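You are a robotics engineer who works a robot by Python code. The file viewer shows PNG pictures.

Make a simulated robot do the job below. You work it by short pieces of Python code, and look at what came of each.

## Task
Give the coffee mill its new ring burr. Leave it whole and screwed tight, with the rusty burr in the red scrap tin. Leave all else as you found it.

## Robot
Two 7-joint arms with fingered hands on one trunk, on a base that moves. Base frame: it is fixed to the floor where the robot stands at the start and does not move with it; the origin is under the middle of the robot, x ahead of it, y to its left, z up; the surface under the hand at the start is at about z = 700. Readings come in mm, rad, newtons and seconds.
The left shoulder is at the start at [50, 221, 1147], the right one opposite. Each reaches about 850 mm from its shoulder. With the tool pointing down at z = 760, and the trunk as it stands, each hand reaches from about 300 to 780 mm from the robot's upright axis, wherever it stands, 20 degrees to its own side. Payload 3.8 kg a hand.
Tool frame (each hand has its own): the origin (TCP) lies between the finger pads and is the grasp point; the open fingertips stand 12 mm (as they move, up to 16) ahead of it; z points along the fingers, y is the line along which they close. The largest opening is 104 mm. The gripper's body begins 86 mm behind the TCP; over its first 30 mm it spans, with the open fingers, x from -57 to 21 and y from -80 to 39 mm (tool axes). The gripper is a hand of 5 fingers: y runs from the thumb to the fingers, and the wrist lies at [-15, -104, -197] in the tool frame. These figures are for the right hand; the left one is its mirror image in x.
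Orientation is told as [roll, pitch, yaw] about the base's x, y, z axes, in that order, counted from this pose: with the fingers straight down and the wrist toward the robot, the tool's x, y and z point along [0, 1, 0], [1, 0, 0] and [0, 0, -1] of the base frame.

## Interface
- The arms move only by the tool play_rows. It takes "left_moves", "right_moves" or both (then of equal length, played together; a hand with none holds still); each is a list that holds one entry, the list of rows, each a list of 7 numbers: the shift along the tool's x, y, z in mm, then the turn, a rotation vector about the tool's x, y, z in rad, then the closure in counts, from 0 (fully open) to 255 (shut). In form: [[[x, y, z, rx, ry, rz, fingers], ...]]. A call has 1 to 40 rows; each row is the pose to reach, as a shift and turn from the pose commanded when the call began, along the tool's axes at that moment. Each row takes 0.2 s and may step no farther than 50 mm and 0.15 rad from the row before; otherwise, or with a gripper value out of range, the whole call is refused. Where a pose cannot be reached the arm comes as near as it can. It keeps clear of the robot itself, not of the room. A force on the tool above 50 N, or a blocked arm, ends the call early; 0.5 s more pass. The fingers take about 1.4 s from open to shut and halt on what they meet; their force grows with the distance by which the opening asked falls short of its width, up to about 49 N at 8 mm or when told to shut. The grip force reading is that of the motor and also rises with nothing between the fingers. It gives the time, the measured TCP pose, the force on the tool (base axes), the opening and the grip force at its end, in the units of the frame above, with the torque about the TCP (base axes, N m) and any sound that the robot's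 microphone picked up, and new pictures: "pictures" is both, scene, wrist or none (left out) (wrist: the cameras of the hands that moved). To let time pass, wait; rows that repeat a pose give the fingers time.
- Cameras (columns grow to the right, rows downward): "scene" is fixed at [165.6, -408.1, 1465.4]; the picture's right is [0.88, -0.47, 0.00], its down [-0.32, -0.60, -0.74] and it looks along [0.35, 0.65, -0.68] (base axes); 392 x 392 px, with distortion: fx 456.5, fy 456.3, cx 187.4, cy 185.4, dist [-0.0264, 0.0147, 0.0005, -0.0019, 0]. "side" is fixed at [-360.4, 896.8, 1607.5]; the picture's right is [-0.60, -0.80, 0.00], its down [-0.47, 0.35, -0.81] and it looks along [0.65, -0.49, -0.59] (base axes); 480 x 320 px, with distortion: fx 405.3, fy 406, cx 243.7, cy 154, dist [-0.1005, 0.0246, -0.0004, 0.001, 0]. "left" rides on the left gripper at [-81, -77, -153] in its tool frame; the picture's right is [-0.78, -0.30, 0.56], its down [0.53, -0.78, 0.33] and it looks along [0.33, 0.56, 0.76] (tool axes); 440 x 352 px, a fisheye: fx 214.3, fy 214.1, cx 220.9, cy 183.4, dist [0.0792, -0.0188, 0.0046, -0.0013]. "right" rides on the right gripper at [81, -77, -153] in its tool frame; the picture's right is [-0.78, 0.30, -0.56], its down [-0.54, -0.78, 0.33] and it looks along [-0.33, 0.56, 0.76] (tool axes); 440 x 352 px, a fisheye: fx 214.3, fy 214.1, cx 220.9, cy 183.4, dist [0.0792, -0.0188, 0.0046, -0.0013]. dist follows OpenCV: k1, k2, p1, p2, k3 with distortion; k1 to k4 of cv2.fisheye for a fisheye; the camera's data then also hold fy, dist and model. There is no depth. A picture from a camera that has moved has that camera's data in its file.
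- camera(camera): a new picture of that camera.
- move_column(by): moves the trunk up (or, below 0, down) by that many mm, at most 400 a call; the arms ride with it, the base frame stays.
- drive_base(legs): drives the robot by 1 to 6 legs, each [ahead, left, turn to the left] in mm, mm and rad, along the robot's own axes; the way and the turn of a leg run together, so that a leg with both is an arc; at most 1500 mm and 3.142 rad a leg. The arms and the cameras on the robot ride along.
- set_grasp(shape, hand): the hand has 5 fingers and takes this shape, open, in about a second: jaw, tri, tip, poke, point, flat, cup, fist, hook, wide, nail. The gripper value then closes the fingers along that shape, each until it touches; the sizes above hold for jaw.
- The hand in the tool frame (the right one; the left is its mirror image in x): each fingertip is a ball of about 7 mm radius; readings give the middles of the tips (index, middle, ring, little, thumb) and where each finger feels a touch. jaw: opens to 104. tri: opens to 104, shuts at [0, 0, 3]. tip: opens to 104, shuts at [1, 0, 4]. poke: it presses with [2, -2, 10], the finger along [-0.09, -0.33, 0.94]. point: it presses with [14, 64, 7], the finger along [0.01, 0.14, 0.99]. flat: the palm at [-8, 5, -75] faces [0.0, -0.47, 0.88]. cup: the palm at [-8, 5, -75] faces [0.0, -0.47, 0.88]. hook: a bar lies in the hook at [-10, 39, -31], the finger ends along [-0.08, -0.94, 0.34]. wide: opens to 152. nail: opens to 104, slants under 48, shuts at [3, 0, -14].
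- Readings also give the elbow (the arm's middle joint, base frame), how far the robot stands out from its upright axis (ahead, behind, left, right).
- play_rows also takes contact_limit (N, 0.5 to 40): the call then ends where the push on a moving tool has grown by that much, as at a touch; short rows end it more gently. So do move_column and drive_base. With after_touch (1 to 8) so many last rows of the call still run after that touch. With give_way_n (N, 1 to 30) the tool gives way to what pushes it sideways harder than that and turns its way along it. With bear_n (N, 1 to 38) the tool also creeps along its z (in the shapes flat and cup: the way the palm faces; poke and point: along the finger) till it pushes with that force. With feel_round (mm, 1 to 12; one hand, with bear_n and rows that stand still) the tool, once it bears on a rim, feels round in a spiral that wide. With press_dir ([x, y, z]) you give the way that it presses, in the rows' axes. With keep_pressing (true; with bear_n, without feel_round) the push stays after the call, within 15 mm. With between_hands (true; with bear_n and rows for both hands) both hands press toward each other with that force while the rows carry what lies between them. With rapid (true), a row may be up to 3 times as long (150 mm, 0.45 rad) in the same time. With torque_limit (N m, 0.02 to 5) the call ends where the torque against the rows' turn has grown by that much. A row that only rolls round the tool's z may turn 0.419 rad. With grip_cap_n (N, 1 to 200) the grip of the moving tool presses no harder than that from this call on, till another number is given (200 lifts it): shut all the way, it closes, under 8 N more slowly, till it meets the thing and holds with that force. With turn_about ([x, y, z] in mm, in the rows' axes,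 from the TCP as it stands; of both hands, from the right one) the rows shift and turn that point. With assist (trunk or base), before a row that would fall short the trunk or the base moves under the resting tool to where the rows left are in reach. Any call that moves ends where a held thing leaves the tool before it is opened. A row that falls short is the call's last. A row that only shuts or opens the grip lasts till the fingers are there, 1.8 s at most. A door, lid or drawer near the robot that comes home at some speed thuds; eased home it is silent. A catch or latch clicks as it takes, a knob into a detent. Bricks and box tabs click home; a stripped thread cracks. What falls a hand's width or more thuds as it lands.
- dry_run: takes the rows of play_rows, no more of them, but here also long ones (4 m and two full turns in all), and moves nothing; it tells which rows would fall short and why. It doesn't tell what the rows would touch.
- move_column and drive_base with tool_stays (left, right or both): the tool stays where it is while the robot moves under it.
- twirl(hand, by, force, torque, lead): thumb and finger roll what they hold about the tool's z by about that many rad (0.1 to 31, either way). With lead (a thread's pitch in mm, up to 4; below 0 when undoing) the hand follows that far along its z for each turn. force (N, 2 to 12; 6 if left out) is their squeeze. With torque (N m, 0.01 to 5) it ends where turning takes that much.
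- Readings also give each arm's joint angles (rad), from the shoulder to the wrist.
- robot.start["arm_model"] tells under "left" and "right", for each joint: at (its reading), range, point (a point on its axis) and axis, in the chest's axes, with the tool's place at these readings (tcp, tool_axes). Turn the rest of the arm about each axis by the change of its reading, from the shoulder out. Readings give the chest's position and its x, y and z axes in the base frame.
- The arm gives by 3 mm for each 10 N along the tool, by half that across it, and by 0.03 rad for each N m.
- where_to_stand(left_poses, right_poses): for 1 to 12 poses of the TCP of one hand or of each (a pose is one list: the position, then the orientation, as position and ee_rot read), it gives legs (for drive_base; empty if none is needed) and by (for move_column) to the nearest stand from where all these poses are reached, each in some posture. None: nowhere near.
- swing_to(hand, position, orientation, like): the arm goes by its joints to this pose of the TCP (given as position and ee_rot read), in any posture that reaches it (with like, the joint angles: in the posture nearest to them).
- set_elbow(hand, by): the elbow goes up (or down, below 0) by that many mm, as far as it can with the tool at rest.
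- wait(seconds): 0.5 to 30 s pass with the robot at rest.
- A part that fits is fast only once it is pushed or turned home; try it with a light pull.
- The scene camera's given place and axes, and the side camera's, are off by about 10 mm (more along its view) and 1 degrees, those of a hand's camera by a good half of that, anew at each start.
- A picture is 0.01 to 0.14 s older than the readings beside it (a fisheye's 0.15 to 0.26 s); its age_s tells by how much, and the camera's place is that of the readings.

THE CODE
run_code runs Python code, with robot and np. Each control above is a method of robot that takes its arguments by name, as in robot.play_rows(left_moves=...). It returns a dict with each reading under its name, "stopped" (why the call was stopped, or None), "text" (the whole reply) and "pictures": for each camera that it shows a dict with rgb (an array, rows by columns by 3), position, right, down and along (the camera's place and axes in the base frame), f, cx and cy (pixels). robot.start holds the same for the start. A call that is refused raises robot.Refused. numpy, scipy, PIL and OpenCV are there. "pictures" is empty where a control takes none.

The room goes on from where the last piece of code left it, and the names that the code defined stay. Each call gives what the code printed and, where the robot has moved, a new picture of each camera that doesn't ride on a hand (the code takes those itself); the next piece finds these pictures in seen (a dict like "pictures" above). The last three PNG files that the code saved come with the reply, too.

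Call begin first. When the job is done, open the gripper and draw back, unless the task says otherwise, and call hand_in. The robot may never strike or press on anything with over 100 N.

Request:
begin()

```text
The code runs in /workdir/runs/start0.
time_s: 0.0
left_position: [486.5, 233.7, 977.6]
left_ee_rot: [0.0, -0.002, 0.0]
left_ft_force: [0.0, -0.3, -0.3]
left_moment: [-0.02, 0.01, 0.01]
left_finger_gap: 103.6
left_grip_force: 0.1
left_shape: jaw
left_fingertips: [[-5.8, 58.2, 2.8], [11.0, 59.1, 3.8], [27.9, 60.3, -0.4], [43.6, 57.0, -18.9], [-0.4, -58.3, 1.5]]
left_joint angles: [0.611, 0.541, -0.131, 2.204, 0.529, -1.88, 0.428]
left_elbow: [189.0, 368.9, 933.7]
right_position: [556.8, -171.5, 881.0]
right_ee_rot: [0.001, 0.002, 0.0]
right_ft_force: [-0.6, 0.3, -0.8]
right_moment: [-0.02, -0.02, -0.02]
right_finger_gap: 103.7
right_grip_force: 0.0
right_shape: jaw
right_fingertips: [[6.2, 57.5, 3.2], [-11.2, 59.0, 3.4], [-27.4, 59.3, -0.3], [-42.5, 56.9, -19.5], [0.0, -58.3, 1.6]]
right_joint angles: [0.593, 0.34, -0.326, 1.904, 0.251, -1.604, 0.405]
right_elbow: [194.0, -309.0, 907.5]
trunk travel left (down, up): [-225.0, 231.0]
robot x, y, heading: [1.1, -1.3, 0.005]
stands out: [633.0, 316.0, 441.0, 378.0]
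chest position: [10.3, 0.7, 1151.8]
chest axes: [[0.99, 0.0, -0.1411], [0.0, 1.0, 0.0], [0.1411, 0.0, 0.99]]
at 0 s; pictures: scene, side
```

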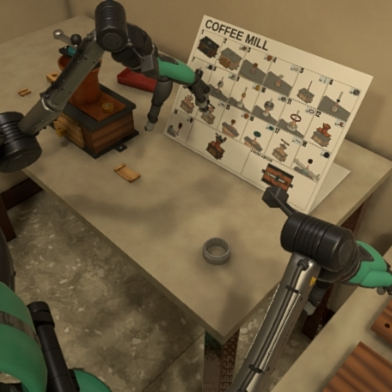

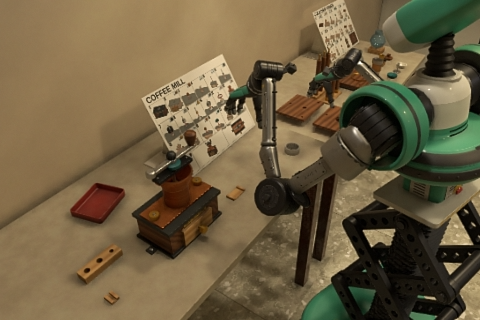

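```python
from PIL import Image
import cv2, json
def save(p,name,s=2,crop=None):
    a=p['rgb'] if isinstance(p,dict) else p
    if crop: a=a[crop[1]:crop[3],crop[0]:crop[2]]
    a=cv2.resize(np.ascontiguousarray(a),None,fx=s,fy=s,interpolation=cv2.INTER_CUBIC)
    Image.fromarray(a).save(name)
print(robot.start.keys())
print(robot.start['arm_model'])
l=robot.camera(camera='left'); r=robot.camera(camera='right')
print(l.keys()); print({k:v for k,v in l['pictures']['left'].items() if k!='rgb'})
save(l['pictures']['left'],'l.png'); save(r['pictures']['right'],'r.png')
save(robot.start['pictures']['scene'],'s.png',3)
```

```text
dict_keys(['stopped', 'text', 'time_s', 'left_position', 'left_ee_rot', 'left_ft_force', 'left_moment', 'left_finger_gap', 'left_grip_force', 'left_shape', 'left_fingertips', 'left_joint angles', 'left_elbow', 'right_position', 'right_ee_rot', 'right_ft_force', 'right_moment', 'right_finger_gap', 'right_grip_force', 'right_shape', 'right_fingertips', 'right_joint angles', 'right_elbow', 'trunk travel left (down, up)', 'robot x, y, heading', 'stands out', 'chest position', 'chest axes', 'pictures', 'arm_model'])
{'left': {'at': [0.61034, 0.54175, -0.13177, 2.20365, 0.52849, -1.88042, 0.4283], 'range': [[-1.15192, 2.96706], [-0.40143, 2.56563], [-2.56563, 2.56563], [0.03491, 2.51327], [-2.86234, 2.86234], [-2.00713, 2.00713], [-3.00197, 3.00197]], 'point': [[39.7, 152.0, 0.2], [39.7, 221.1, 0.2], [82.7, 266.2, -61.3], [208.3, 368.3, -189.6], [276.5, 337.1, -110.4], [364.7, 248.9, 74.5], [403.7, 248.9, 35.7]], 'axis': [[0.0, -1.0, 0.0], [0.8193, 0.0, 0.5734], [-0.4913, -0.5157, 0.7019], [0.1856, -0.8494, -0.4941], [-0.3957, 0.3957, -0.8288], [-0.2932, -0.9096, -0.2943], [-0.7084, 0.0, 0.7058]], 'slides': [False, False, False, False, False, False, False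], 'tcp': [495.9, 233.9, -106.1], 'tool_axes': [[0.0, 1.0, 0.0001], [0.99, 0.0, 0.141], [0.141, 0.0, -0.99]]}, 'right': {'at': [0.59411, 0.33982, -0.32568, 1.90468, 0.25133, -1.60361, 0.40527], 'range': [[-1.15192, 2.96706], [-0.40143, 2.56563], [-2.56563, 2.56563], [0.03491, 2.51327], [-2.86234, 2.86234], [-2.00713, 2.00713], [-3.00197, 3.00197]], 'point': [[39.7, -152.1, 0.2], [39.7, -221.1, 0.2], [85.9, -250.3, -68.2], [218.8, -309.6, -214.8], [307.4, -274.6, -161.6], [446.8, -186.6, -11.4], [485.7, -186.6, -50.2]], 'axis': [[0.0, -1.0, 0.0], [-0.8285, 0.0, -0.56], [0.5279, -0.3334, -0.7811], [0.0882, -0.8932, 0.4408], [0.625, 0.3942, 0.6737], [0.2784, -0.9189, 0.2795], [0.7084, -0.0001, -0.7058]], 'slides': [False, False, False, False, False, False, False], 'tcp': [578.0, -171.7, -191.9], 'tool_axes': [[-0.0002, 1.0, -0.0002], [0.99, 0.0002, 0.141], [0.141, -0.0002, -0.99]]}}
dict_keys(['stopped', 'text', 'taken', 'pictures'])
{'position': array([ 410.7,  152.3, 1129.3]), 'right': array([-0.2968, -0.7764, -0.556 ]), 'down': array([-0.7766,  0.535 , -0.3325]), 'along': array([ 0.5557,  0.3331, -0.7618]), 'f': 214.3, 'cx': 220.9, 'cy': 183.4, 'fy': 214.1, 'dist': array([ 0.0792, -0.0188,  0.0046, -0.0013]), 'model': 'fisheye', 'age_s': 0.213}
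at 0 s; pictures: l.png, r.png, s.png
```

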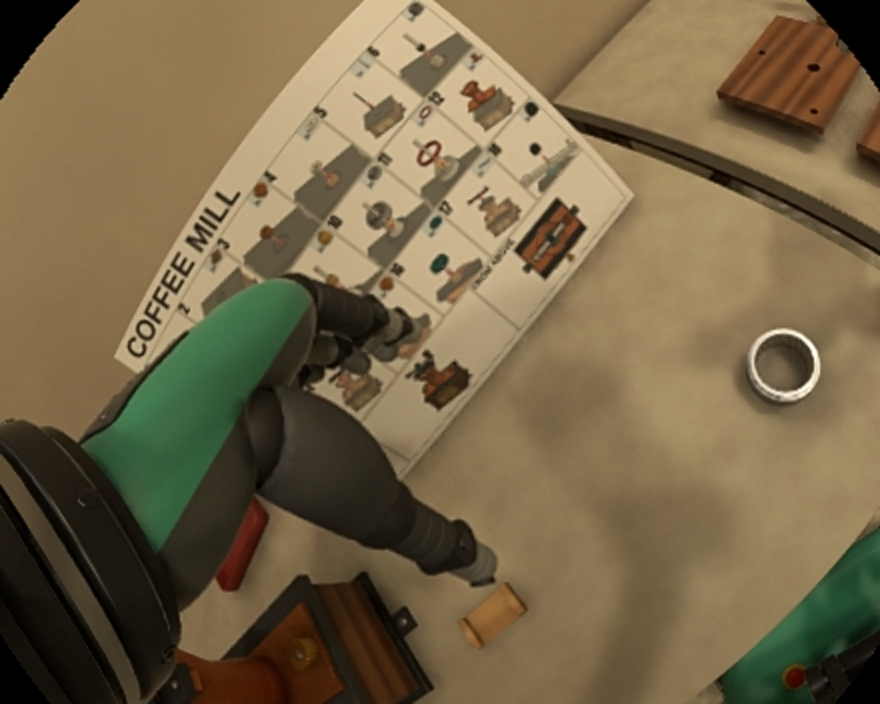

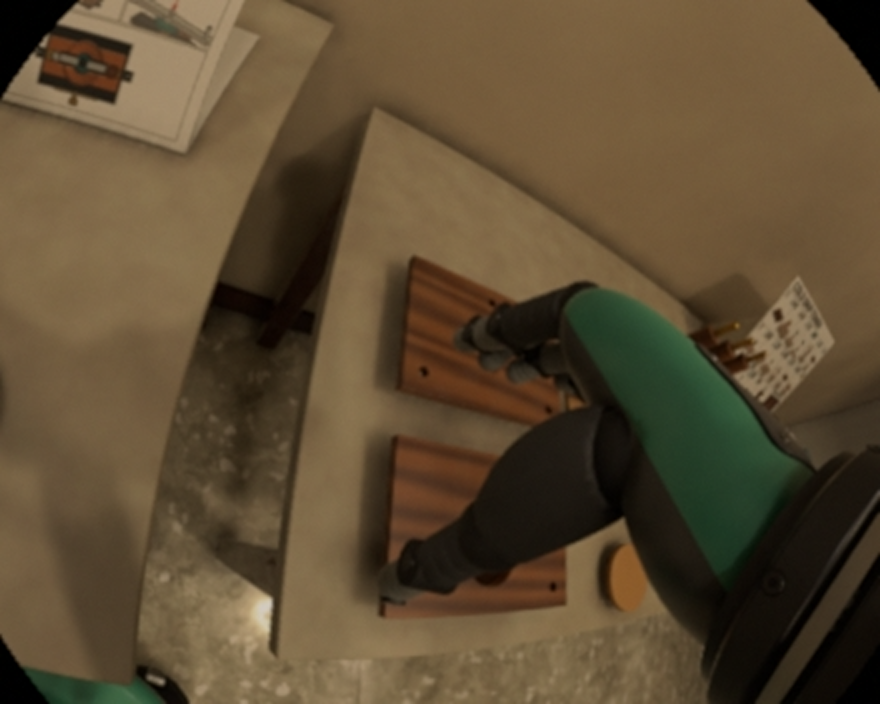

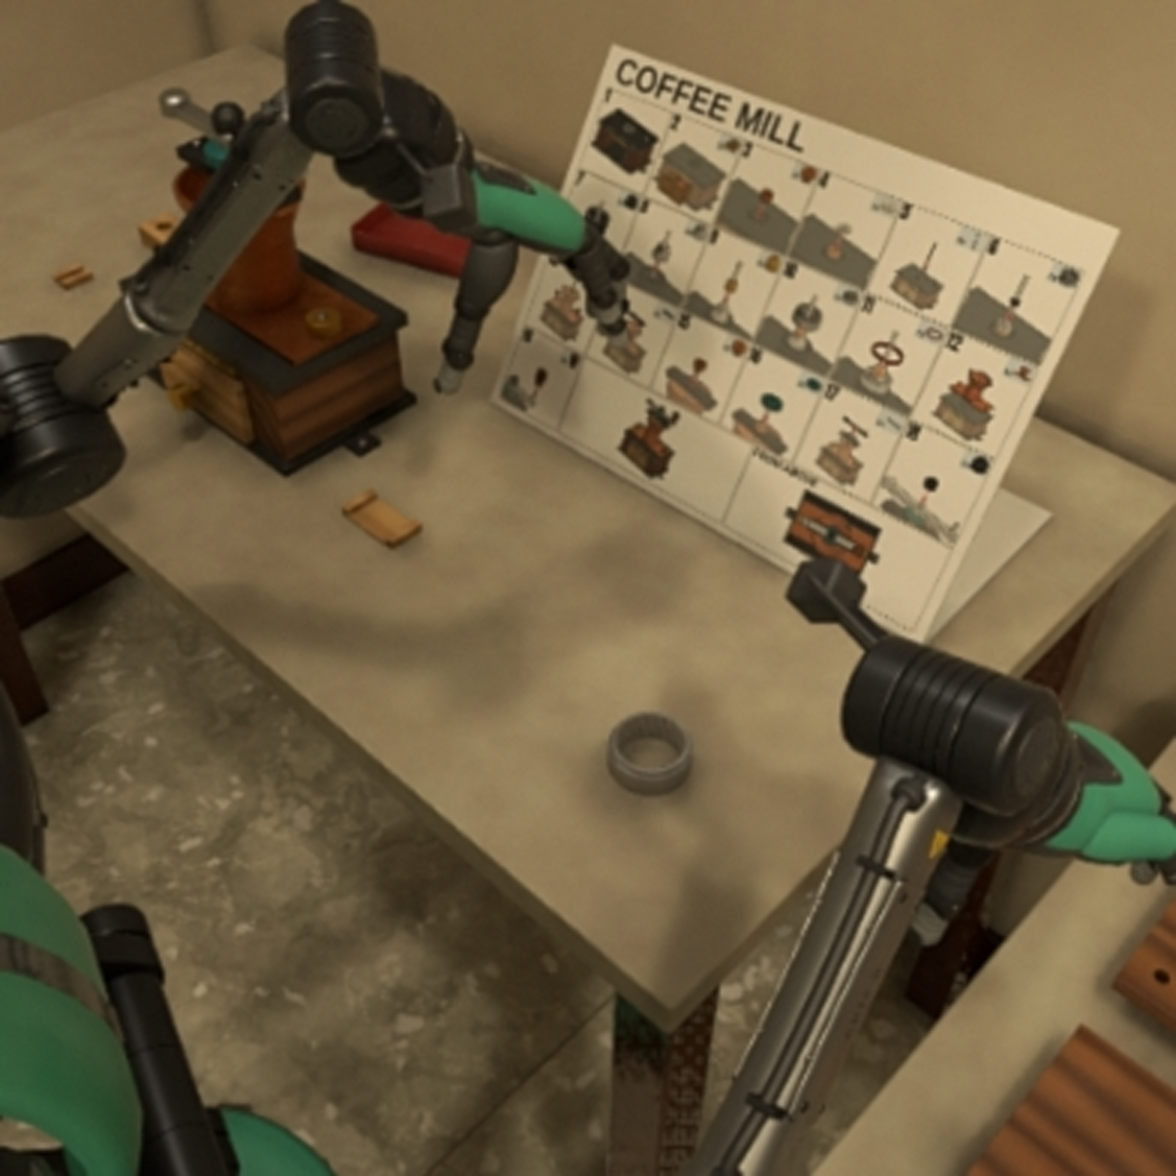

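```python
save(robot.start['pictures']['side'],'s.png',4,crop=(50,40,330,320))
print(robot.start['pictures']['side'].keys())
print(robot.start['text'])
```

```text
dict_keys(['position', 'right', 'down', 'along', 'f', 'cx', 'cy', 'fy', 'dist', 'model', 'age_s', 'rgb'])
time_s: 0.0
left_position: [486.5, 233.7, 977.6]
left_ee_rot: [0.0, -0.002, 0.0]
left_ft_force: [0.0, -0.3, -0.3]
left_moment: [-0.02, 0.01, 0.01]
left_finger_gap: 103.6
left_grip_force: 0.1
left_shape: jaw
left_fingertips: [[-5.8, 58.2, 2.8], [11.0, 59.1, 3.8], [27.9, 60.3, -0.4], [43.6, 57.0, -18.9], [-0.4, -58.3, 1.5]]
left_joint angles: [0.611, 0.541, -0.131, 2.204, 0.529, -1.88, 0.428]
left_elbow: [189.0, 368.9, 933.7]
right_position: [556.8, -171.5, 881.0]
right_ee_rot: [0.001, 0.002, 0.0]
right_ft_force: [-0.6, 0.3, -0.8]
right_moment: [-0.02, -0.02, -0.02]
right_finger_gap: 103.7
right_grip_force: 0.0
right_shape: jaw
right_fingertips: [[6.2, 57.5, 3.2], [-11.2, 59.0, 3.4], [-27.4, 59.3, -0.3], [-42.5, 56.9, -19.5], [0.0, -58.3, 1.6]]
right_joint angles: [0.593, 0.34, -0.326, 1.904, 0.251, -1.604, 0.405]
right_elbow: [194.0, -309.0, 907.5]
trunk travel left (down, up): [-225.0, 231.0]
robot x, y, heading: [1.1, -1.3, 0.005]
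stands out: [633.0, 316.0, 441.0, 378.0]
chest position: [10.3, 0.7, 1151.8]
chest axes: [[0.99, 0.0, -0.1411], [0.0, 1.0, 0.0], [0.1411, 0.0, 0.99]]
at 0 s; pictures: s.png
```

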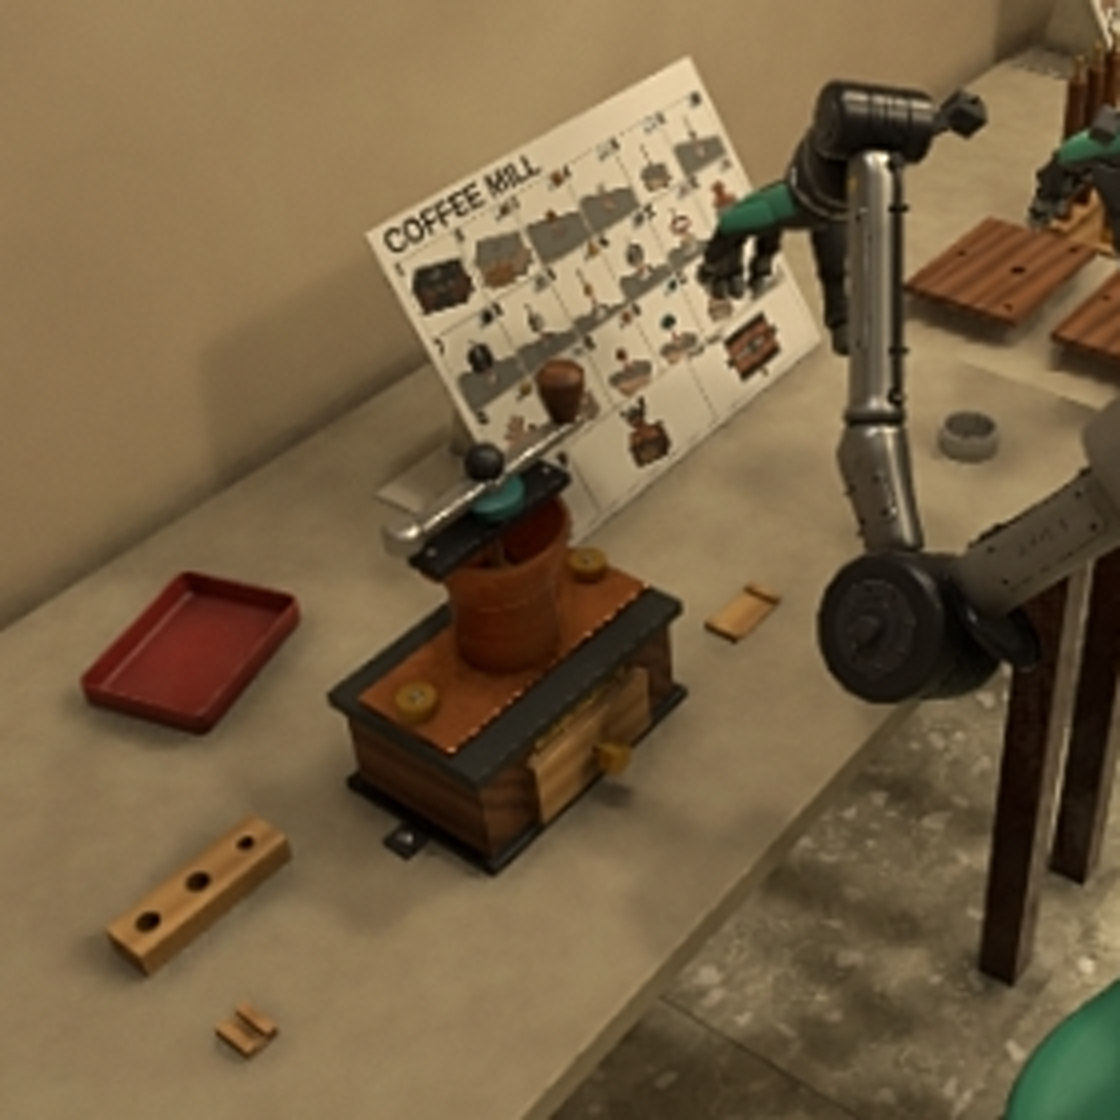

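```python
from scipy.spatial.transform import Rotation as Rot
np.set_printoptions(precision=1,suppress=True)
R0=np.array([[0,1,0],[1,0,0],[0,0,-1.]]).T
def Rof(e): return Rot.from_euler('xyz',e).as_matrix()@R0
def eof(R): return Rot.from_matrix(R@R0.T).as_euler('xyz')
def Kof(p): return np.array([[p['f'],0,p['cx']],[0,p.get('fy',p['f']),p['cy']],[0,0,1.]])
def Cof(p): return np.array([p['right'],p['down'],p['along']]).T
def ray(p,u,v):
    pt=np.array([[[u,v]]],float)
    if p.get('model')=='fisheye': n=cv2.fisheye.undistortPoints(pt,Kof(p),np.array(p['dist']))[0,0]
    else: n=cv2.undistortPoints(pt,Kof(p),np.array(p['dist']))[0,0]
    d=Cof(p)@np.array([n[0],n[1],1]); return np.array(p['position'],float),d/np.linalg.norm(d)
def onz(p,u,v,z):
    o,d=ray(p,u,v); return o+d*(z-o[2])/d[2]
def proj(p,X):
    X=np.atleast_2d(np.array(X,float)); c=(X-p['position'])@Cof(p)
    if p.get('model')=='fisheye':
        r=np.hypot(c[:,0],c[:,1])+1e-9; th=np.arctan2(r,c[:,2]); k=p['dist']
        td=th*(1+k[0]*th**2+k[1]*th**4+k[2]*th**6+k[3]*th**8)
        return np.c_[p['f']*td*c[:,0]/r+p['cx'],p['fy']*td*c[:,1]/r+p['cy']]
    return cv2.projectPoints(c,np.zeros(3),np.zeros(3),Kof(p),np.array(p['dist']))[0][:,0]
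def tri(obs):
    A=np.zeros((3,3));b=np.zeros(3);rs=[ray(*o) for o in obs]
    for o,d in rs:
        M=np.eye(3)-np.outer(d,d);A+=M;b+=M@o
    X=np.linalg.solve(A,b)
    return X,np.array([np.linalg.norm(np.cross(X-o,d)) for o,d in rs])
S0=robot.start['pictures']['scene'];D0=robot.start['pictures']['side'];L0=l['pictures']['left']
def sd(u,v): return (D0,50+(u+.5)/4-.5,40+(v+.5)/4-.5)
def sc(u,v): return (S0,(u+.5)/3-.5,(v+.5)/3-.5)
print('ring',tri([sd(968,428),sc(650,742),(L0,392,182)]))
print('topnut',tri([sd(484,461),sc(228,117)]))
print('ball',tri([sd(400,538),sc(175,101)]))
print('brassR',tri([sd(587,558),sc(323,316),(L0,152,326)]))
print('sheet TL',tri([sd(366,233),sc(613,45),(L0,57,178)]))
print('sheet TR',tri([sd(690,58),sc(1119,232)]))
print('sheet BR',tri([sd(824,340),sc(927,642),(L0,316,98)]))
print('sheet BL',onz(*sc(491,403),700))
print('rest',tri([sd(743,612),sc(382,518),(L0,246,307)]))
for n,q,z in [('tin',sd(190,655),705),('rack',sd(198,880),720),('small',sd(247,1028),705),('brassL',sd(415,696),800),('tedge',sd(525,1118),700),('tedge',sd(900,720),700),('tc',sc(668,1015),700),('te',sc(80,505),700)]: print(n,onz(*q,z))
```

```text
ring (array([477.8,  53. , 794.7]), array([6.3, 5. , 9.3]))
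topnut (array([ 397.6,  556.6, 1021. ]), array([2.7, 2.7]))
ball (array([ 375.5,  627.5, 1009.2]), array([3.7, 3.7]))
brassR (array([427.4, 474.8, 882.9]), array([2.3, 5.2, 4.3]))
sheet TL (array([ 691.3,  495.9, 1041.5]), array([7.4, 1.8, 6.3]))
sheet TR (array([ 832.4,  104.5, 1034.3]), array([4.2, 4.2]))
sheet BR (array([695.5,  48.7, 781.2]), array([9.9, 4.1, 9.4]))
sheet BL [597.7 548.4 700. ]
rest (array([415.4, 349.9, 776.7]), array([3.4, 5.4, 5.1]))
tin [705.4 701.5 705. ]
rack [461.3 784.9 720. ]
small [338.8 802.6 705. ]
brassL [455.4 606.2 800. ]
tedge [179.2 686.8 700. ]
tedge [304.9 277.  700. ]
tc [420.2 -65.5 700. ]
te [220.2 581.7 700. ]
at 0 s; pictures: none, as the robot has not moved
```

```python
ST=dict(robot.start)
def upd(r):
    global ST
    for k,v in r.items():
        if k not in('pictures',): ST[k]=v
    return r
def pose(h): return np.array(ST[h+'_position'],float),Rof(ST[h+'_ee_rot'])
GR={'left':0,'right':0}
def mkrows(h,way,step=40,rstep=0.12,start=None):
    # way: list of (pos,R,grip) in base frame
    p0,Ra=start if start else pose(h); rows=[]; pp,Rp,gp=p0,Ra,GR[h]
    for p,R,g in way:
        p=pp if p is None else np.array(p,float); R=Rp if R is None else R; g=gp if g is None else g
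        rv=Rot.from_matrix(Rp.T@R).as_rotvec()
        n=max(1,int(np.ceil(np.linalg.norm(p-pp)/step)),int(np.ceil(np.linalg.norm(rv)/rstep)))
        for i in range(1,n+1):
            t=i/n; q=pp+(p-pp)*t; Q=Rp@Rot.from_rotvec(rv*t).as_matrix()
            rows.append([*map(float,Ra.T@(q-p0)),*map(float,Rot.from_matrix(Ra.T@Q).as_rotvec()),int(round(g))])
        pp,Rp,gp=p,R,g
    return rows
def brief(h,r=None):
    r=r or ST
    print(h,'t',r.get('time_s'),'p',np.array(r[h+'_position']),'e',[round(x,3) for x in r[h+'_ee_rot']],'F',r[h+'_ft_force'],'M',r[h+'_moment'],'gap',r[h+'_finger_gap'],'gf',r[h+'_grip_force'],'stop',r.get('stopped'))
STD=('time_s','left_','right_','trunk travel','robot x','stands out','chest ')
def extra(r):
    for ln in r['text'].split('\n'):
        if not ln.startswith(STD) or 'touch' in ln: print('   >',ln)
def play(h,rows,quiet=False,**kw):
    kw.setdefault('pictures','none')
    r=upd(robot.play_rows(**{h+'_moves':[rows]},**kw)); GR[h]=rows[-1][6]
    if not quiet: brief(h,r); extra(r)
    return r
def go(h,p=None,R=None,g=None,step=40,rstep=0.12,**kw):
    return play(h,mkrows(h,[(p,R,g)],step,rstep),**kw)
def dry(h,way):
    r=robot.dry_run(**{h+'_moves':[mkrows(h,way,100,0.3)]}); print(r['text']); return r
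CT={'left':(np.array([-81,-77,-153.]),np.array([[-0.78,-0.30,0.56],[0.53,-0.78,0.33],[0.33,0.56,0.76]]).T),
    'right':(np.array([81,-77,-153.]),np.array([[-0.78,0.30,-0.56],[-0.54,-0.78,0.33],[-0.33,0.56,0.76]]).T)}
def cam(h): return robot.camera(camera=h)['pictures'][h]
def Rz(a): return Rot.from_euler('z',a).as_matrix()
def rect(p,O,U,V,w,hh,s):
    uu,vv=np.meshgrid(np.arange(int(w*s))/s,np.arange(int(hh*s))/s)
    X=np.array(O)+uu[...,None]*np.array(U)+vv[...,None]*np.array(V)
    m=proj(p,X.reshape(-1,3)).reshape(*uu.shape,2).astype(np.float32)
    return cv2.remap(p['rgb'],m[...,0],m[...,1],cv2.INTER_CUBIC)
TL=np.array([691,496,1041.]);SU=np.array([0.339,-0.941,0]);SV=-np.array([0.464,0.167,0.87]);SN=np.cross(SV,SU);print(SN)
# tool-down poses with yaw: camera spot and finger clearance from the sheet
for e in [(0,0,0.9),(0,-0.3,1.0),(0,0,1.3),(0,0,1.6)]:
    R=Rof(e); C=R@CT['left'][1]; 
    pts=np.array([[-6,58,10],[28,60,6],[44,57,-12],[0,-60,9],[57,39,-86],[-21,39,-86]])
    d=((pts-CT['left'][0])@R.T)@(-SN)
    print(e,'normal in cam',np.round(C.T@(-SN),2).tolist(),'finger depth',d.max().round())
```

```text
[-0.8 -0.3  0.5]
(0, 0, 0.9) normal in cam [0.41, -0.66, 0.64] finger depth 146.0
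(0, -0.3, 1.0) normal in cam [0.64, -0.46, 0.63] finger depth 140.0
(0, 0, 1.3) normal in cam [0.68, -0.61, 0.42] finger depth 95.0
(0, 0, 1.6) normal in cam [0.84, -0.49, 0.25] finger depth 55.0
at 0 s; pictures: none, as the robot has not moved
```

```python
def campose(h,C,R): return np.array(C)-R@CT[h][0]
Rs=Rof((0,-0.3,0.75))
pts=np.array([[-6,58,10],[28,60,6],[44,57,-12],[0,-60,9],[57,39,-86],[-21,39,-86]])
print(((pts-CT['left'][0])@Rs.T)@(-SN), (Rs@CT['left'][1]).T@(-SN)*10)
P=[campose('left',TL+u*SU+v*SV+215*SN,Rs) for u,v in [(290,110),(190,110),(100,110)]]
print(P)
dry('left',[(p,Rs,0) for p in P])
```

```text
[173.2 160.  139.9  97.4  71.9  98.6] [ 4.8 -4.3  7.7]
[array([593.9, 281.6, 927.9]), array([560. , 375.7, 927.9]), array([529.5, 460.3, 927.9])]
every row is in reach
left fingertips at the last pose, as now bent (base frame): [[575.0, 494.0, 942.0], [565.0, 508.0, 941.0], [553.0, 520.0, 945.0], [537.0, 525.0, 963.0], [489.0, 423.0, 908.0]]
at 0 s; pictures: scene, side
```

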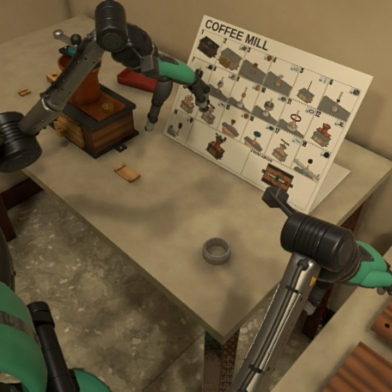

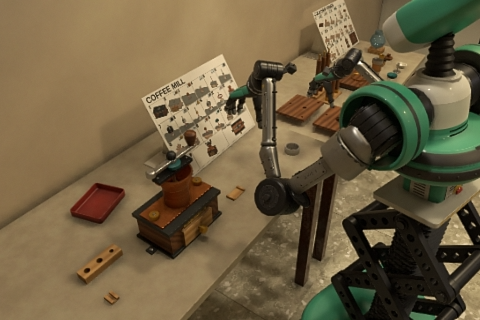

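```python
go('left',P[0],Rs,0,contact_limit=6)
robot.wait(seconds=0.5); c1=cam('left')
save(rect(c1,TL+140*SU-10*SV,SU,SV,300,310,4),'a.png',1)
save(c1,'l.png',2)
```

```text
left t 5.5 p [593.8 282.  925.1] e [-0.001, -0.3, 0.75] F [-0.2, -0.3, -0.6] M [0.02, 0.01, -0.02] gap 103.6 gf 0.0 stop None
   > left joints allow a turn about the tool's z of: [4.189, -2.618]
at 6 s; pictures: scene, side, a.png, l.png
```

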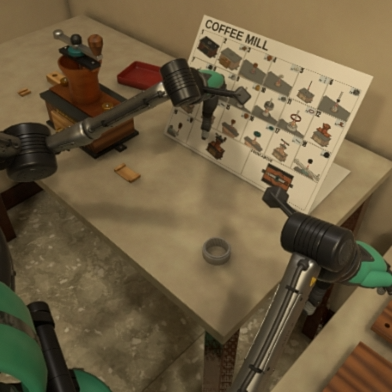

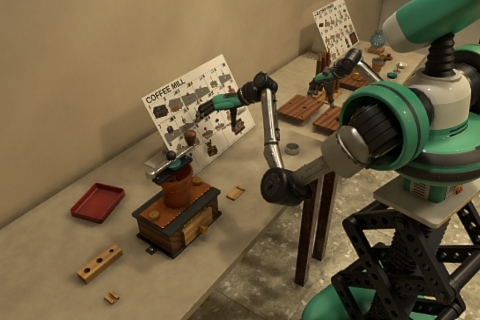

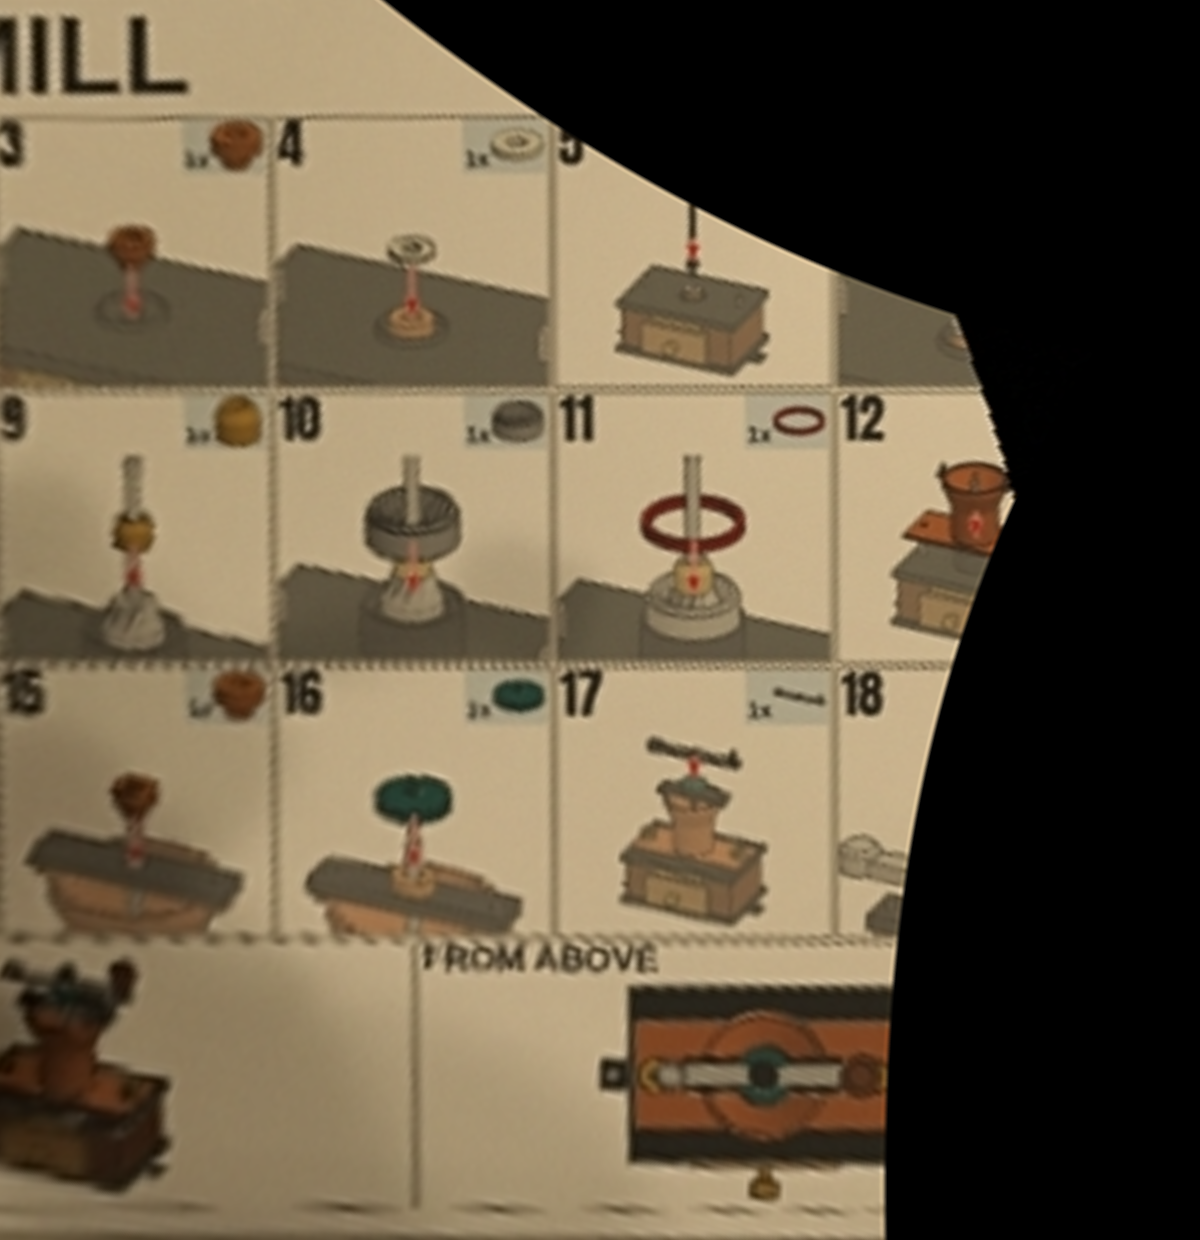

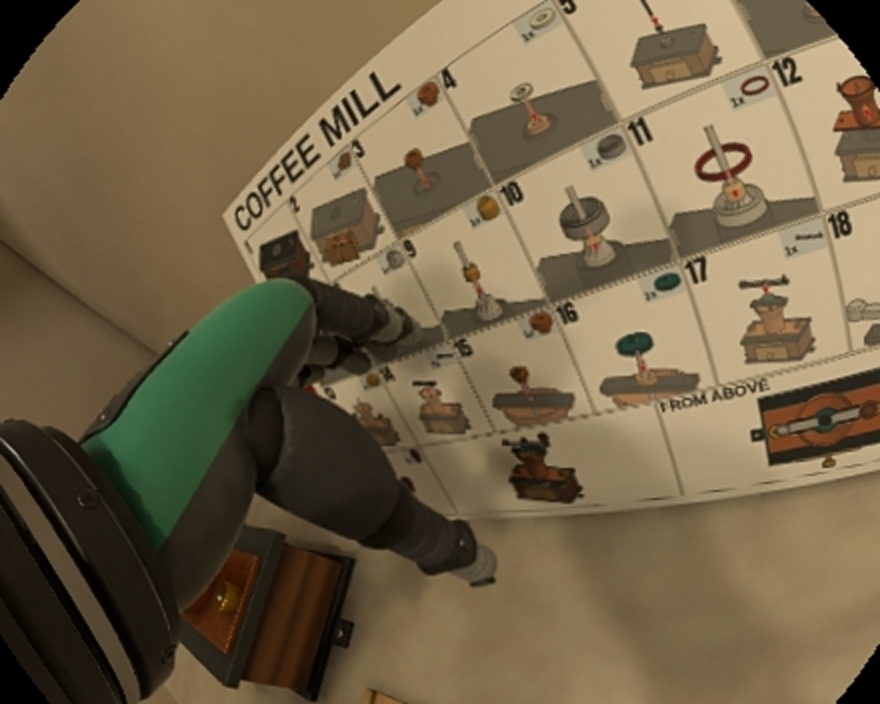

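```python
go('left',campose('left',TL+400*SU+130*SV+215*SN,Rs),Rs,0)
robot.wait(seconds=0.5); c2=cam('left')
save(rect(c2,TL+240*SU-10*SV,SU,SV,200,310,4.5),'a.png',1)
go('left',campose('left',TL+140*SU+170*SV+220*SN,Rs),Rs,0,contact_limit=6)
robot.wait(seconds=0.5); c3=cam('left')
save(rect(c3,TL-5*SU-10*SV,SU,SV,230,310,4.5),'b.png',1)
save(c3,'l.png',2)
```

```text
left t 7.2 p [622.5 174.1 914.2] e [0.004, -0.301, 0.748] F [0.1, 0.7, -0.1] M [-0.03, -0.02, 0.02] gap 103.6 gf 0.1 stop None
   > left joints allow a turn about the tool's z of: [3.142, -1.571]
left t 18.7 p [513.  410.9 875.3] e [0.002, -0.301, 0.748] F [0.4, 1.0, -0.2] M [-0.03, -0.02, -0.02] gap 103.6 gf 0.1 stop None
   > left joints allow a turn about the tool's z of: [4.189, -3.142]
at 19 s; pictures: scene, side, a.png, b.png, l.png
```

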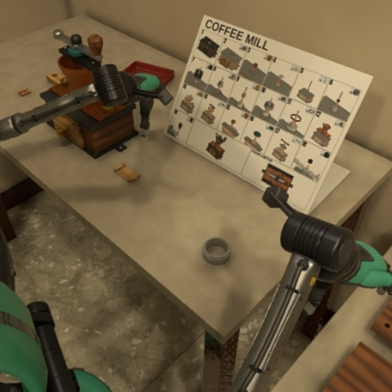

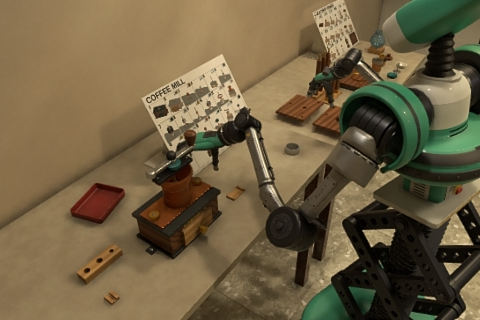

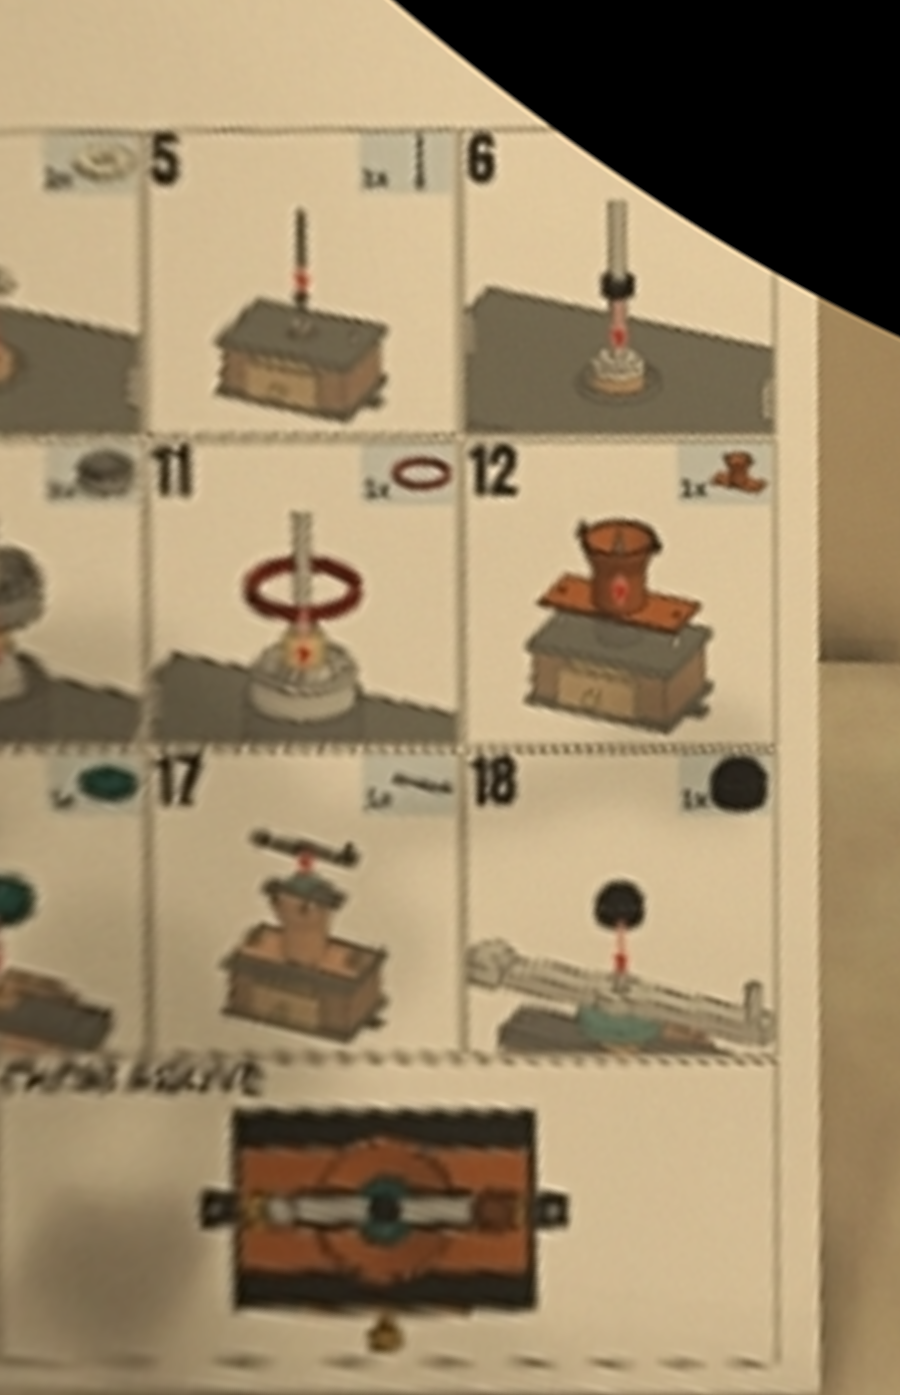

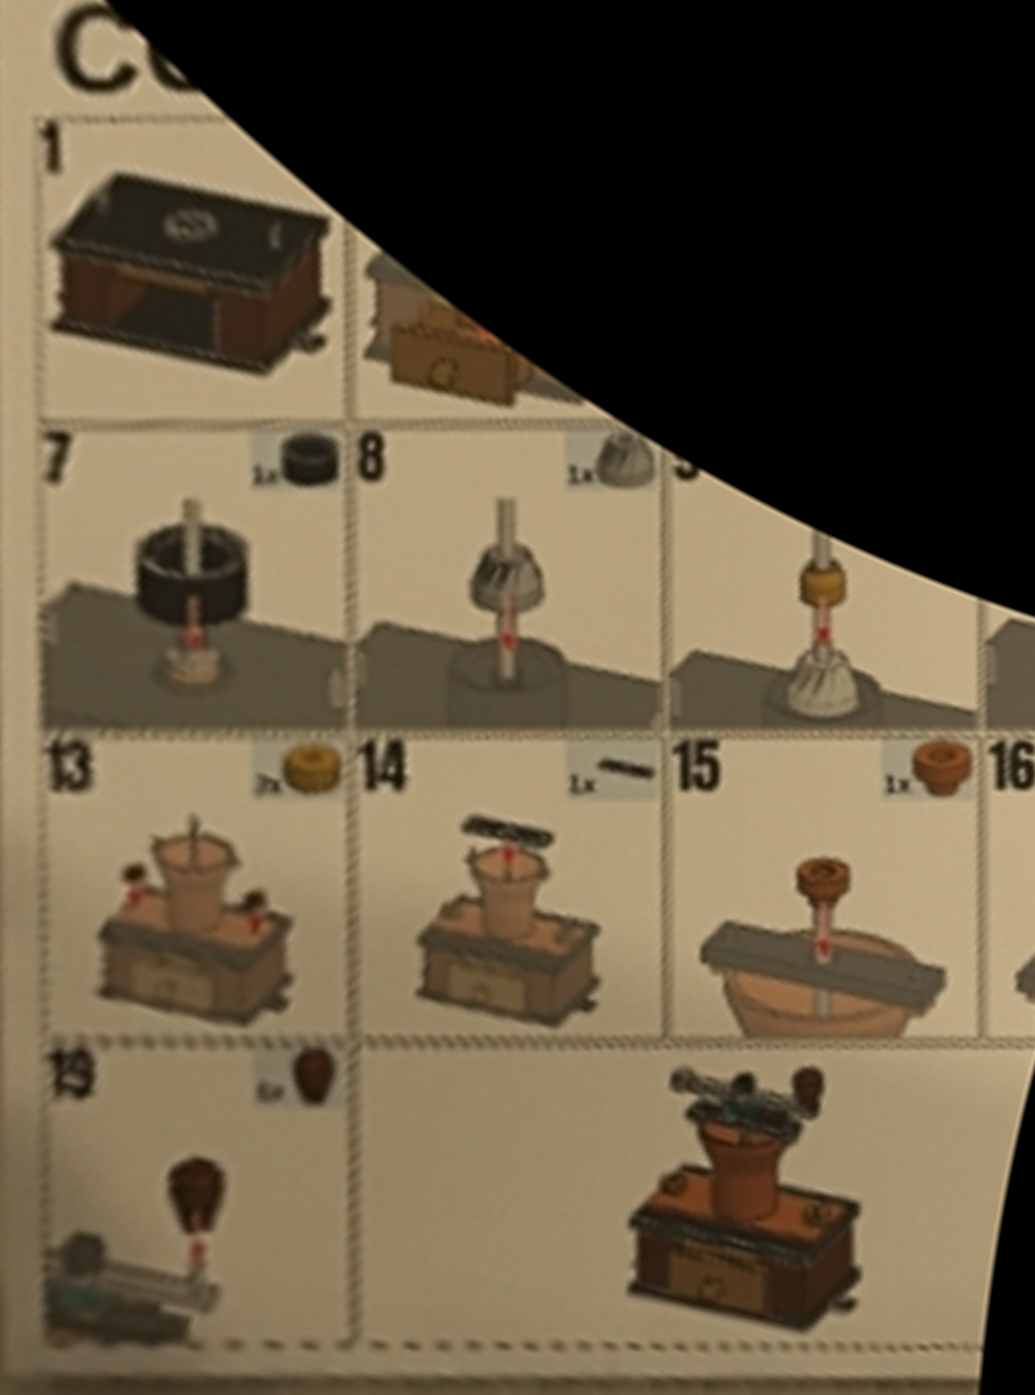

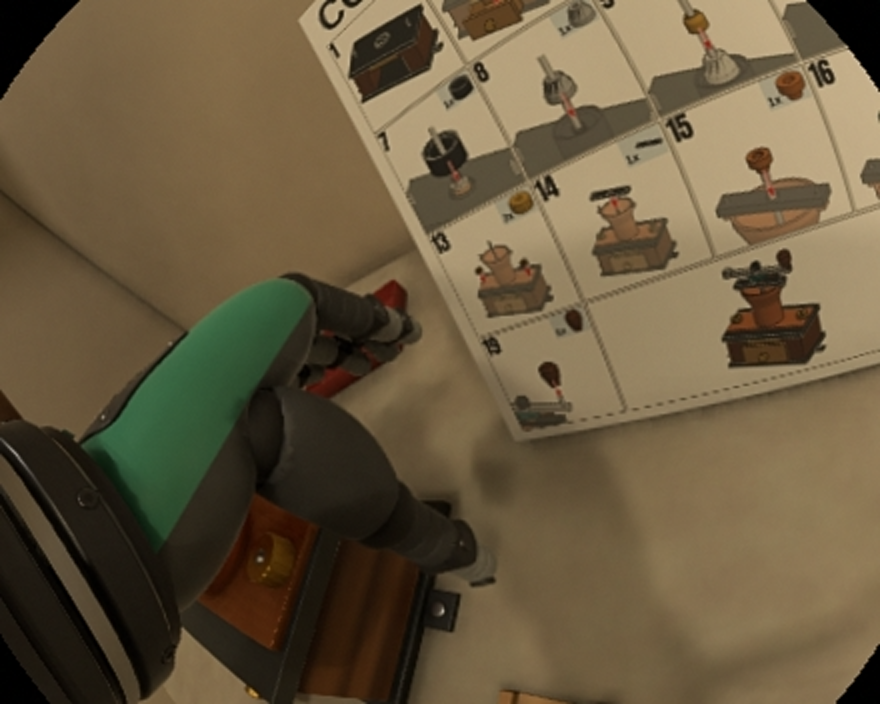

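```python
go('left',[470,260,980],Rof((0,0,0.3)),0)
go('right',[450,-200,960],Rof((0,0,0)),0)
r=upd(robot.move_column(by=170)); print(r['text'])
for n,q,z in [('tin',sd(190,655),780),('rack',sd(198,880),795),('small',sd(247,1028),780),('brassL',sd(415,696),883),('tedge',sd(525,1118),775),('tedge',sd(900,700),775),('tc',sc(668,1010),775),('te',sc(80,500),775),('tr',sc(1170,510),775)]: print(n,onz(*q,z))
```

```text
left t 20.8 p [465.3 260.1 980.5] e [-0.001, -0.003, 0.3] F [0.0, -0.2, -0.6] M [0.01, 0.0, 0.02] gap 103.6 gf 0.1 stop None
   > left joints allow a turn about the tool's z of: [4.014, -1.92]
right t 22.0 p [ 448.8 -201.1  958.2] e [0.001, -0.005, 0.0] F [0.0, 0.0, -0.4] M [-0.02, 0.0, 0.02] gap 103.6 gf 0.1 stop None
   > right joints allow a turn about the tool's z of: [0.175, -3.84]
time_s: 24.6
left_position: [468.7, 261.7, 1150.2]
left_ee_rot: [-0.003, 0.006, 0.301]
left_ft_force: [-0.5, 0.0, 0.1]
left_moment: [0.02, -0.01, -0.02]
left_finger_gap: 103.6
left_grip_force: 0.1
left_shape: jaw
left_fingertips: [[-5.8, 58.2, 2.8], [11.0, 59.1, 3.8], [27.9, 60.3, -0.4], [43.6, 57.0, -18.9], [-0.4, -58.3, 1.5]]
left_joint angles: [0.539, 0.6, -0.213, 2.131, 0.415, -1.909, 0.679]
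left_elbow: [164.2, 379.5, 1127.0]
right_position: [450.0, -200.6, 1128.8]
right_ee_rot: [0.0, 0.003, 0.0]
right_ft_force: [0.2, -0.9, -0.2]
right_moment: [-0.02, -0.02, 0.05]
right_finger_gap: 103.6
right_grip_force: 0.1
right_shape: jaw
right_fingertips: [[6.2, 57.5, 3.2], [-11.2, 59.0, 3.4], [-27.4, 59.3, -0.3], [-42.5, 56.9, -19.5], [0.0, -58.3, 1.6]]
right_joint angles: [0.433, 0.429, -0.199, 2.215, 0.38, -1.869, 0.424]
right_elbow: [148.0, -337.0, 1091.2]
trunk travel left (down, up): [-395.0, 61.0]
robot x, y, heading: [1.1, -1.3, 0.005]
stands out: [541.0, 316.0, 456.0, 406.0]
chest position: [-26.6, -0.3, 1325.3]
chest axes: [[0.9999, 0.0, -0.0119], [0.0, 1.0, 0.0], [0.0119, 0.0, 0.9999]]
tin [616.8 717.7 780. ]
rack [391.9 794.3 795. ]
small [280.7 810.4 780. ]
brassL [371.5 636.  883. ]
tedge [134.6 704.2 775. ]
tedge [265.5 315.  775. ]
tc [396.8 -96.5 775. ]
te [216.3 490.8 775. ]
tr [961.9  80.7 775. ]
at 25 s; pictures: scene, side
```

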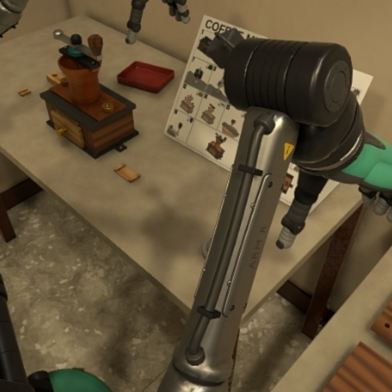

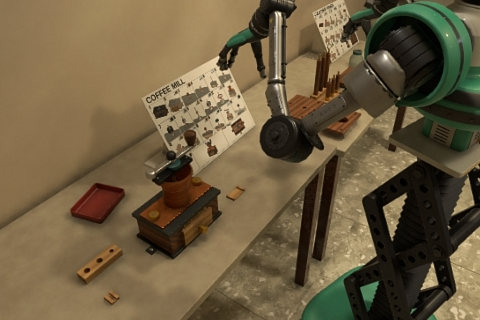

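```python
r=upd(robot.drive_base(legs=[[0,0,0.305],[0,390,0]])); print(r['text'])
YT=0.31
def T(n,l,z): return Rz(YT)@np.array([n,l,z],float)
def iT(p): return Rz(-YT)@np.array(p,float)
def RT(roll=0,pitch=0,yaw=0): return Rz(YT)@Rof((roll,pitch,yaw))
a=cam('left');b=cam('right');save(a,'l.png');save(b,'r.png')
```

```text
time_s: 29.0
left_position: [247.2, 768.9, 1150.8]
left_ee_rot: [-0.003, 0.003, 0.608]
left_ft_force: [0.1, 0.3, 0.1]
left_moment: [-0.01, 0.01, 0.02]
left_finger_gap: 103.6
left_grip_force: 0.1
left_shape: jaw
left_fingertips: [[-5.8, 58.2, 2.8], [11.0, 59.1, 3.8], [27.9, 60.3, -0.4], [43.6, 57.0, -18.9], [-0.4, -58.3, 1.5]]
left_joint angles: [0.541, 0.6, -0.213, 2.131, 0.417, -1.913, 0.679]
left_elbow: [-81.2, 787.9, 1127.7]
right_position: [369.5, 321.8, 1130.9]
right_ee_rot: [-0.001, 0.001, 0.31]
right_ft_force: [-0.6, 0.4, -0.6]
right_moment: [0.01, 0.02, 0.0]
right_finger_gap: 103.6
right_grip_force: 0.1
right_shape: jaw
right_fingertips: [[6.2, 57.5, 3.2], [-11.2, 59.0, 3.4], [-27.4, 59.3, -0.3], [-42.5, 56.9, -19.5], [0.0, -58.3, 1.6]]
right_joint angles: [0.436, 0.429, -0.197, 2.215, 0.38, -1.873, 0.424]
right_elbow: [129.2, 99.0, 1094.5]
trunk travel left (down, up): [-394.0, 62.0]
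robot x, y, heading: [-120.9, 374.6, 0.31]
stands out: [541.0, 350.0, 457.0, 405.0]
chest position: [-144.4, 369.2, 1324.3]
chest axes: [[0.9527, 0.3037, -0.0116], [-0.3038, 0.9527, -0.001], [0.0107, 0.0044, 0.9999]]
at 29 s; pictures: scene, side, l.png, r.png
```

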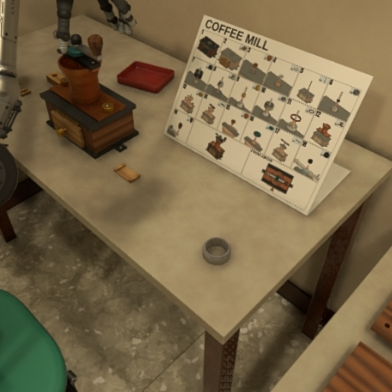

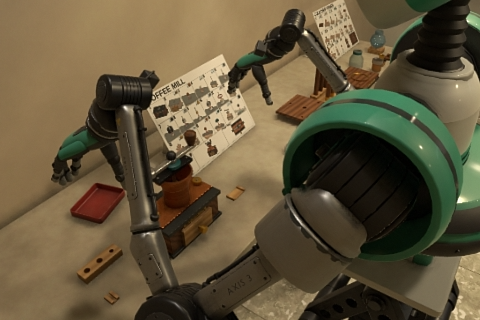

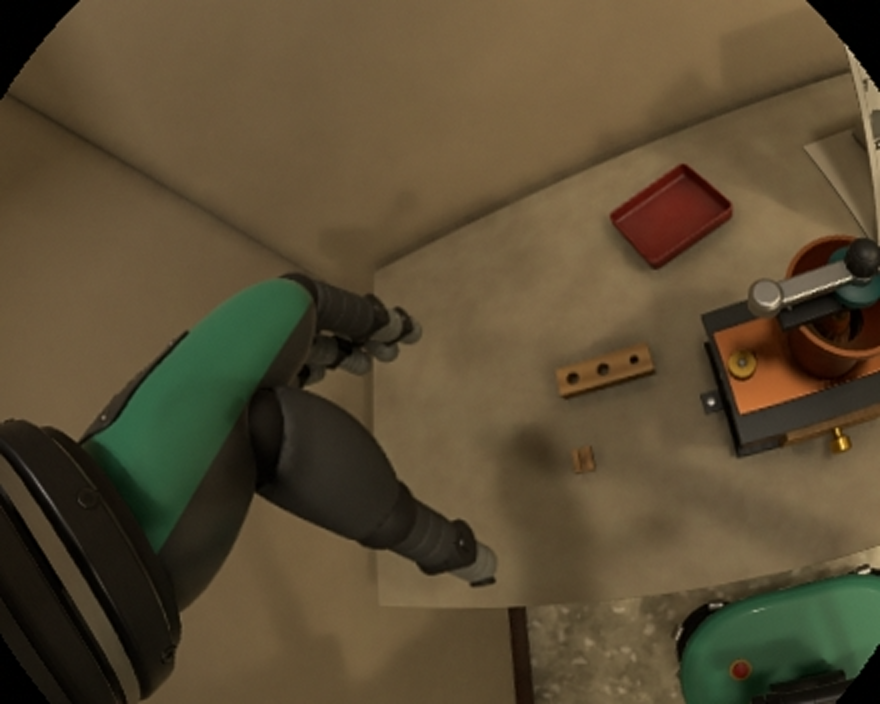

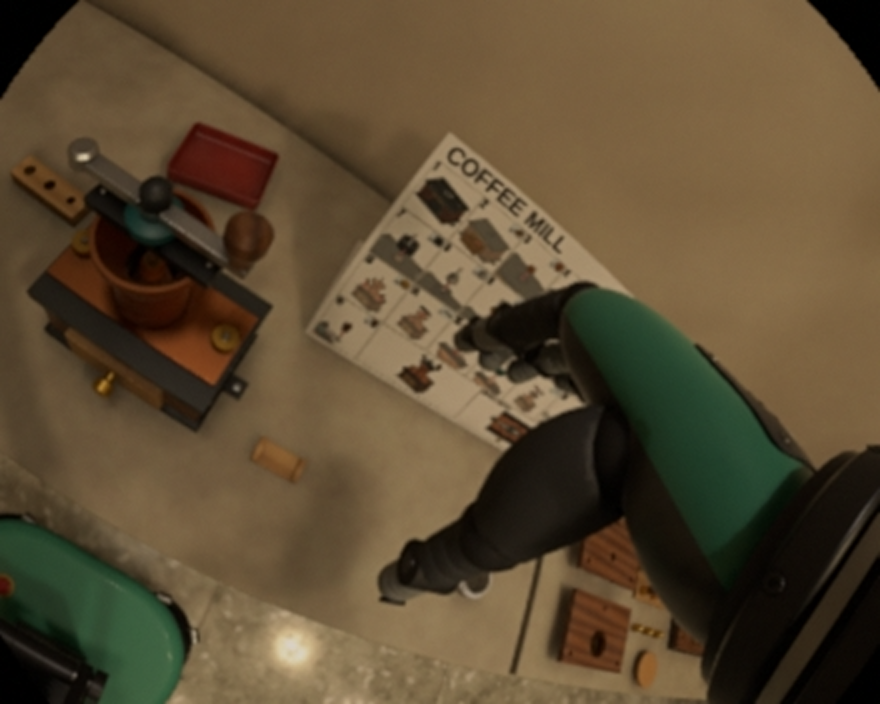

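```python
def h2(p,u,v,s=2,o=(0,0)): return (p,o[0]+(u+.5)/s-.5,o[1]+(v+.5)/s-.5)
def tt(n,obs):
    X,e=tri(obs); print(n,iT(X),e); return iT(X)
tt('cap',[h2(a,862,258),h2(b,156,194)])
tt('ball',[h2(a,765,297),h2(b,84,154)])
tt('brassL',[h2(a,742,362),h2(b,83,243)])
tt('drawer',[h2(a,842,443),h2(b,103,386)])
tt('rack mid',[h2(a,602,369),h2(b,49,185)])
tt('tin',[h2(a,683,165),h2(b,198,124)])
tt('brassR',[h2(b,225,337),h2(c3,260,559),sc(323,316)])
tt('lugR',[h2(b,236,386),h2(c3,438,610),h2(c1,342,633)])
tt('knob',[h2(b,248,234),sd(560,378)])
```

```text
cap [ 549.   407.6 1028. ] [4.7 4.7]
ball [ 548.4  479.7 1018.7] [5.1 5.1]
brassL [547.4 490.9 897.3] [7.9 7.9]
drawer [461.4 404.7 828.9] [6.5 6.5]
rack mid [616.7 635.1 812.4] [6.9 6.9]
tin [710.3 479.8 965.6] [21.7 21.7]
brassR [547.4 322.1 891.2] [2.6 1.7 2.7]
lugR [549.5 293.8 781.4] [2.2 2.2 1.3]
knob [ 549.   334.1 1040.4] [1.2 1.2]
at 29 s; pictures: none, as the robot has not moved
```

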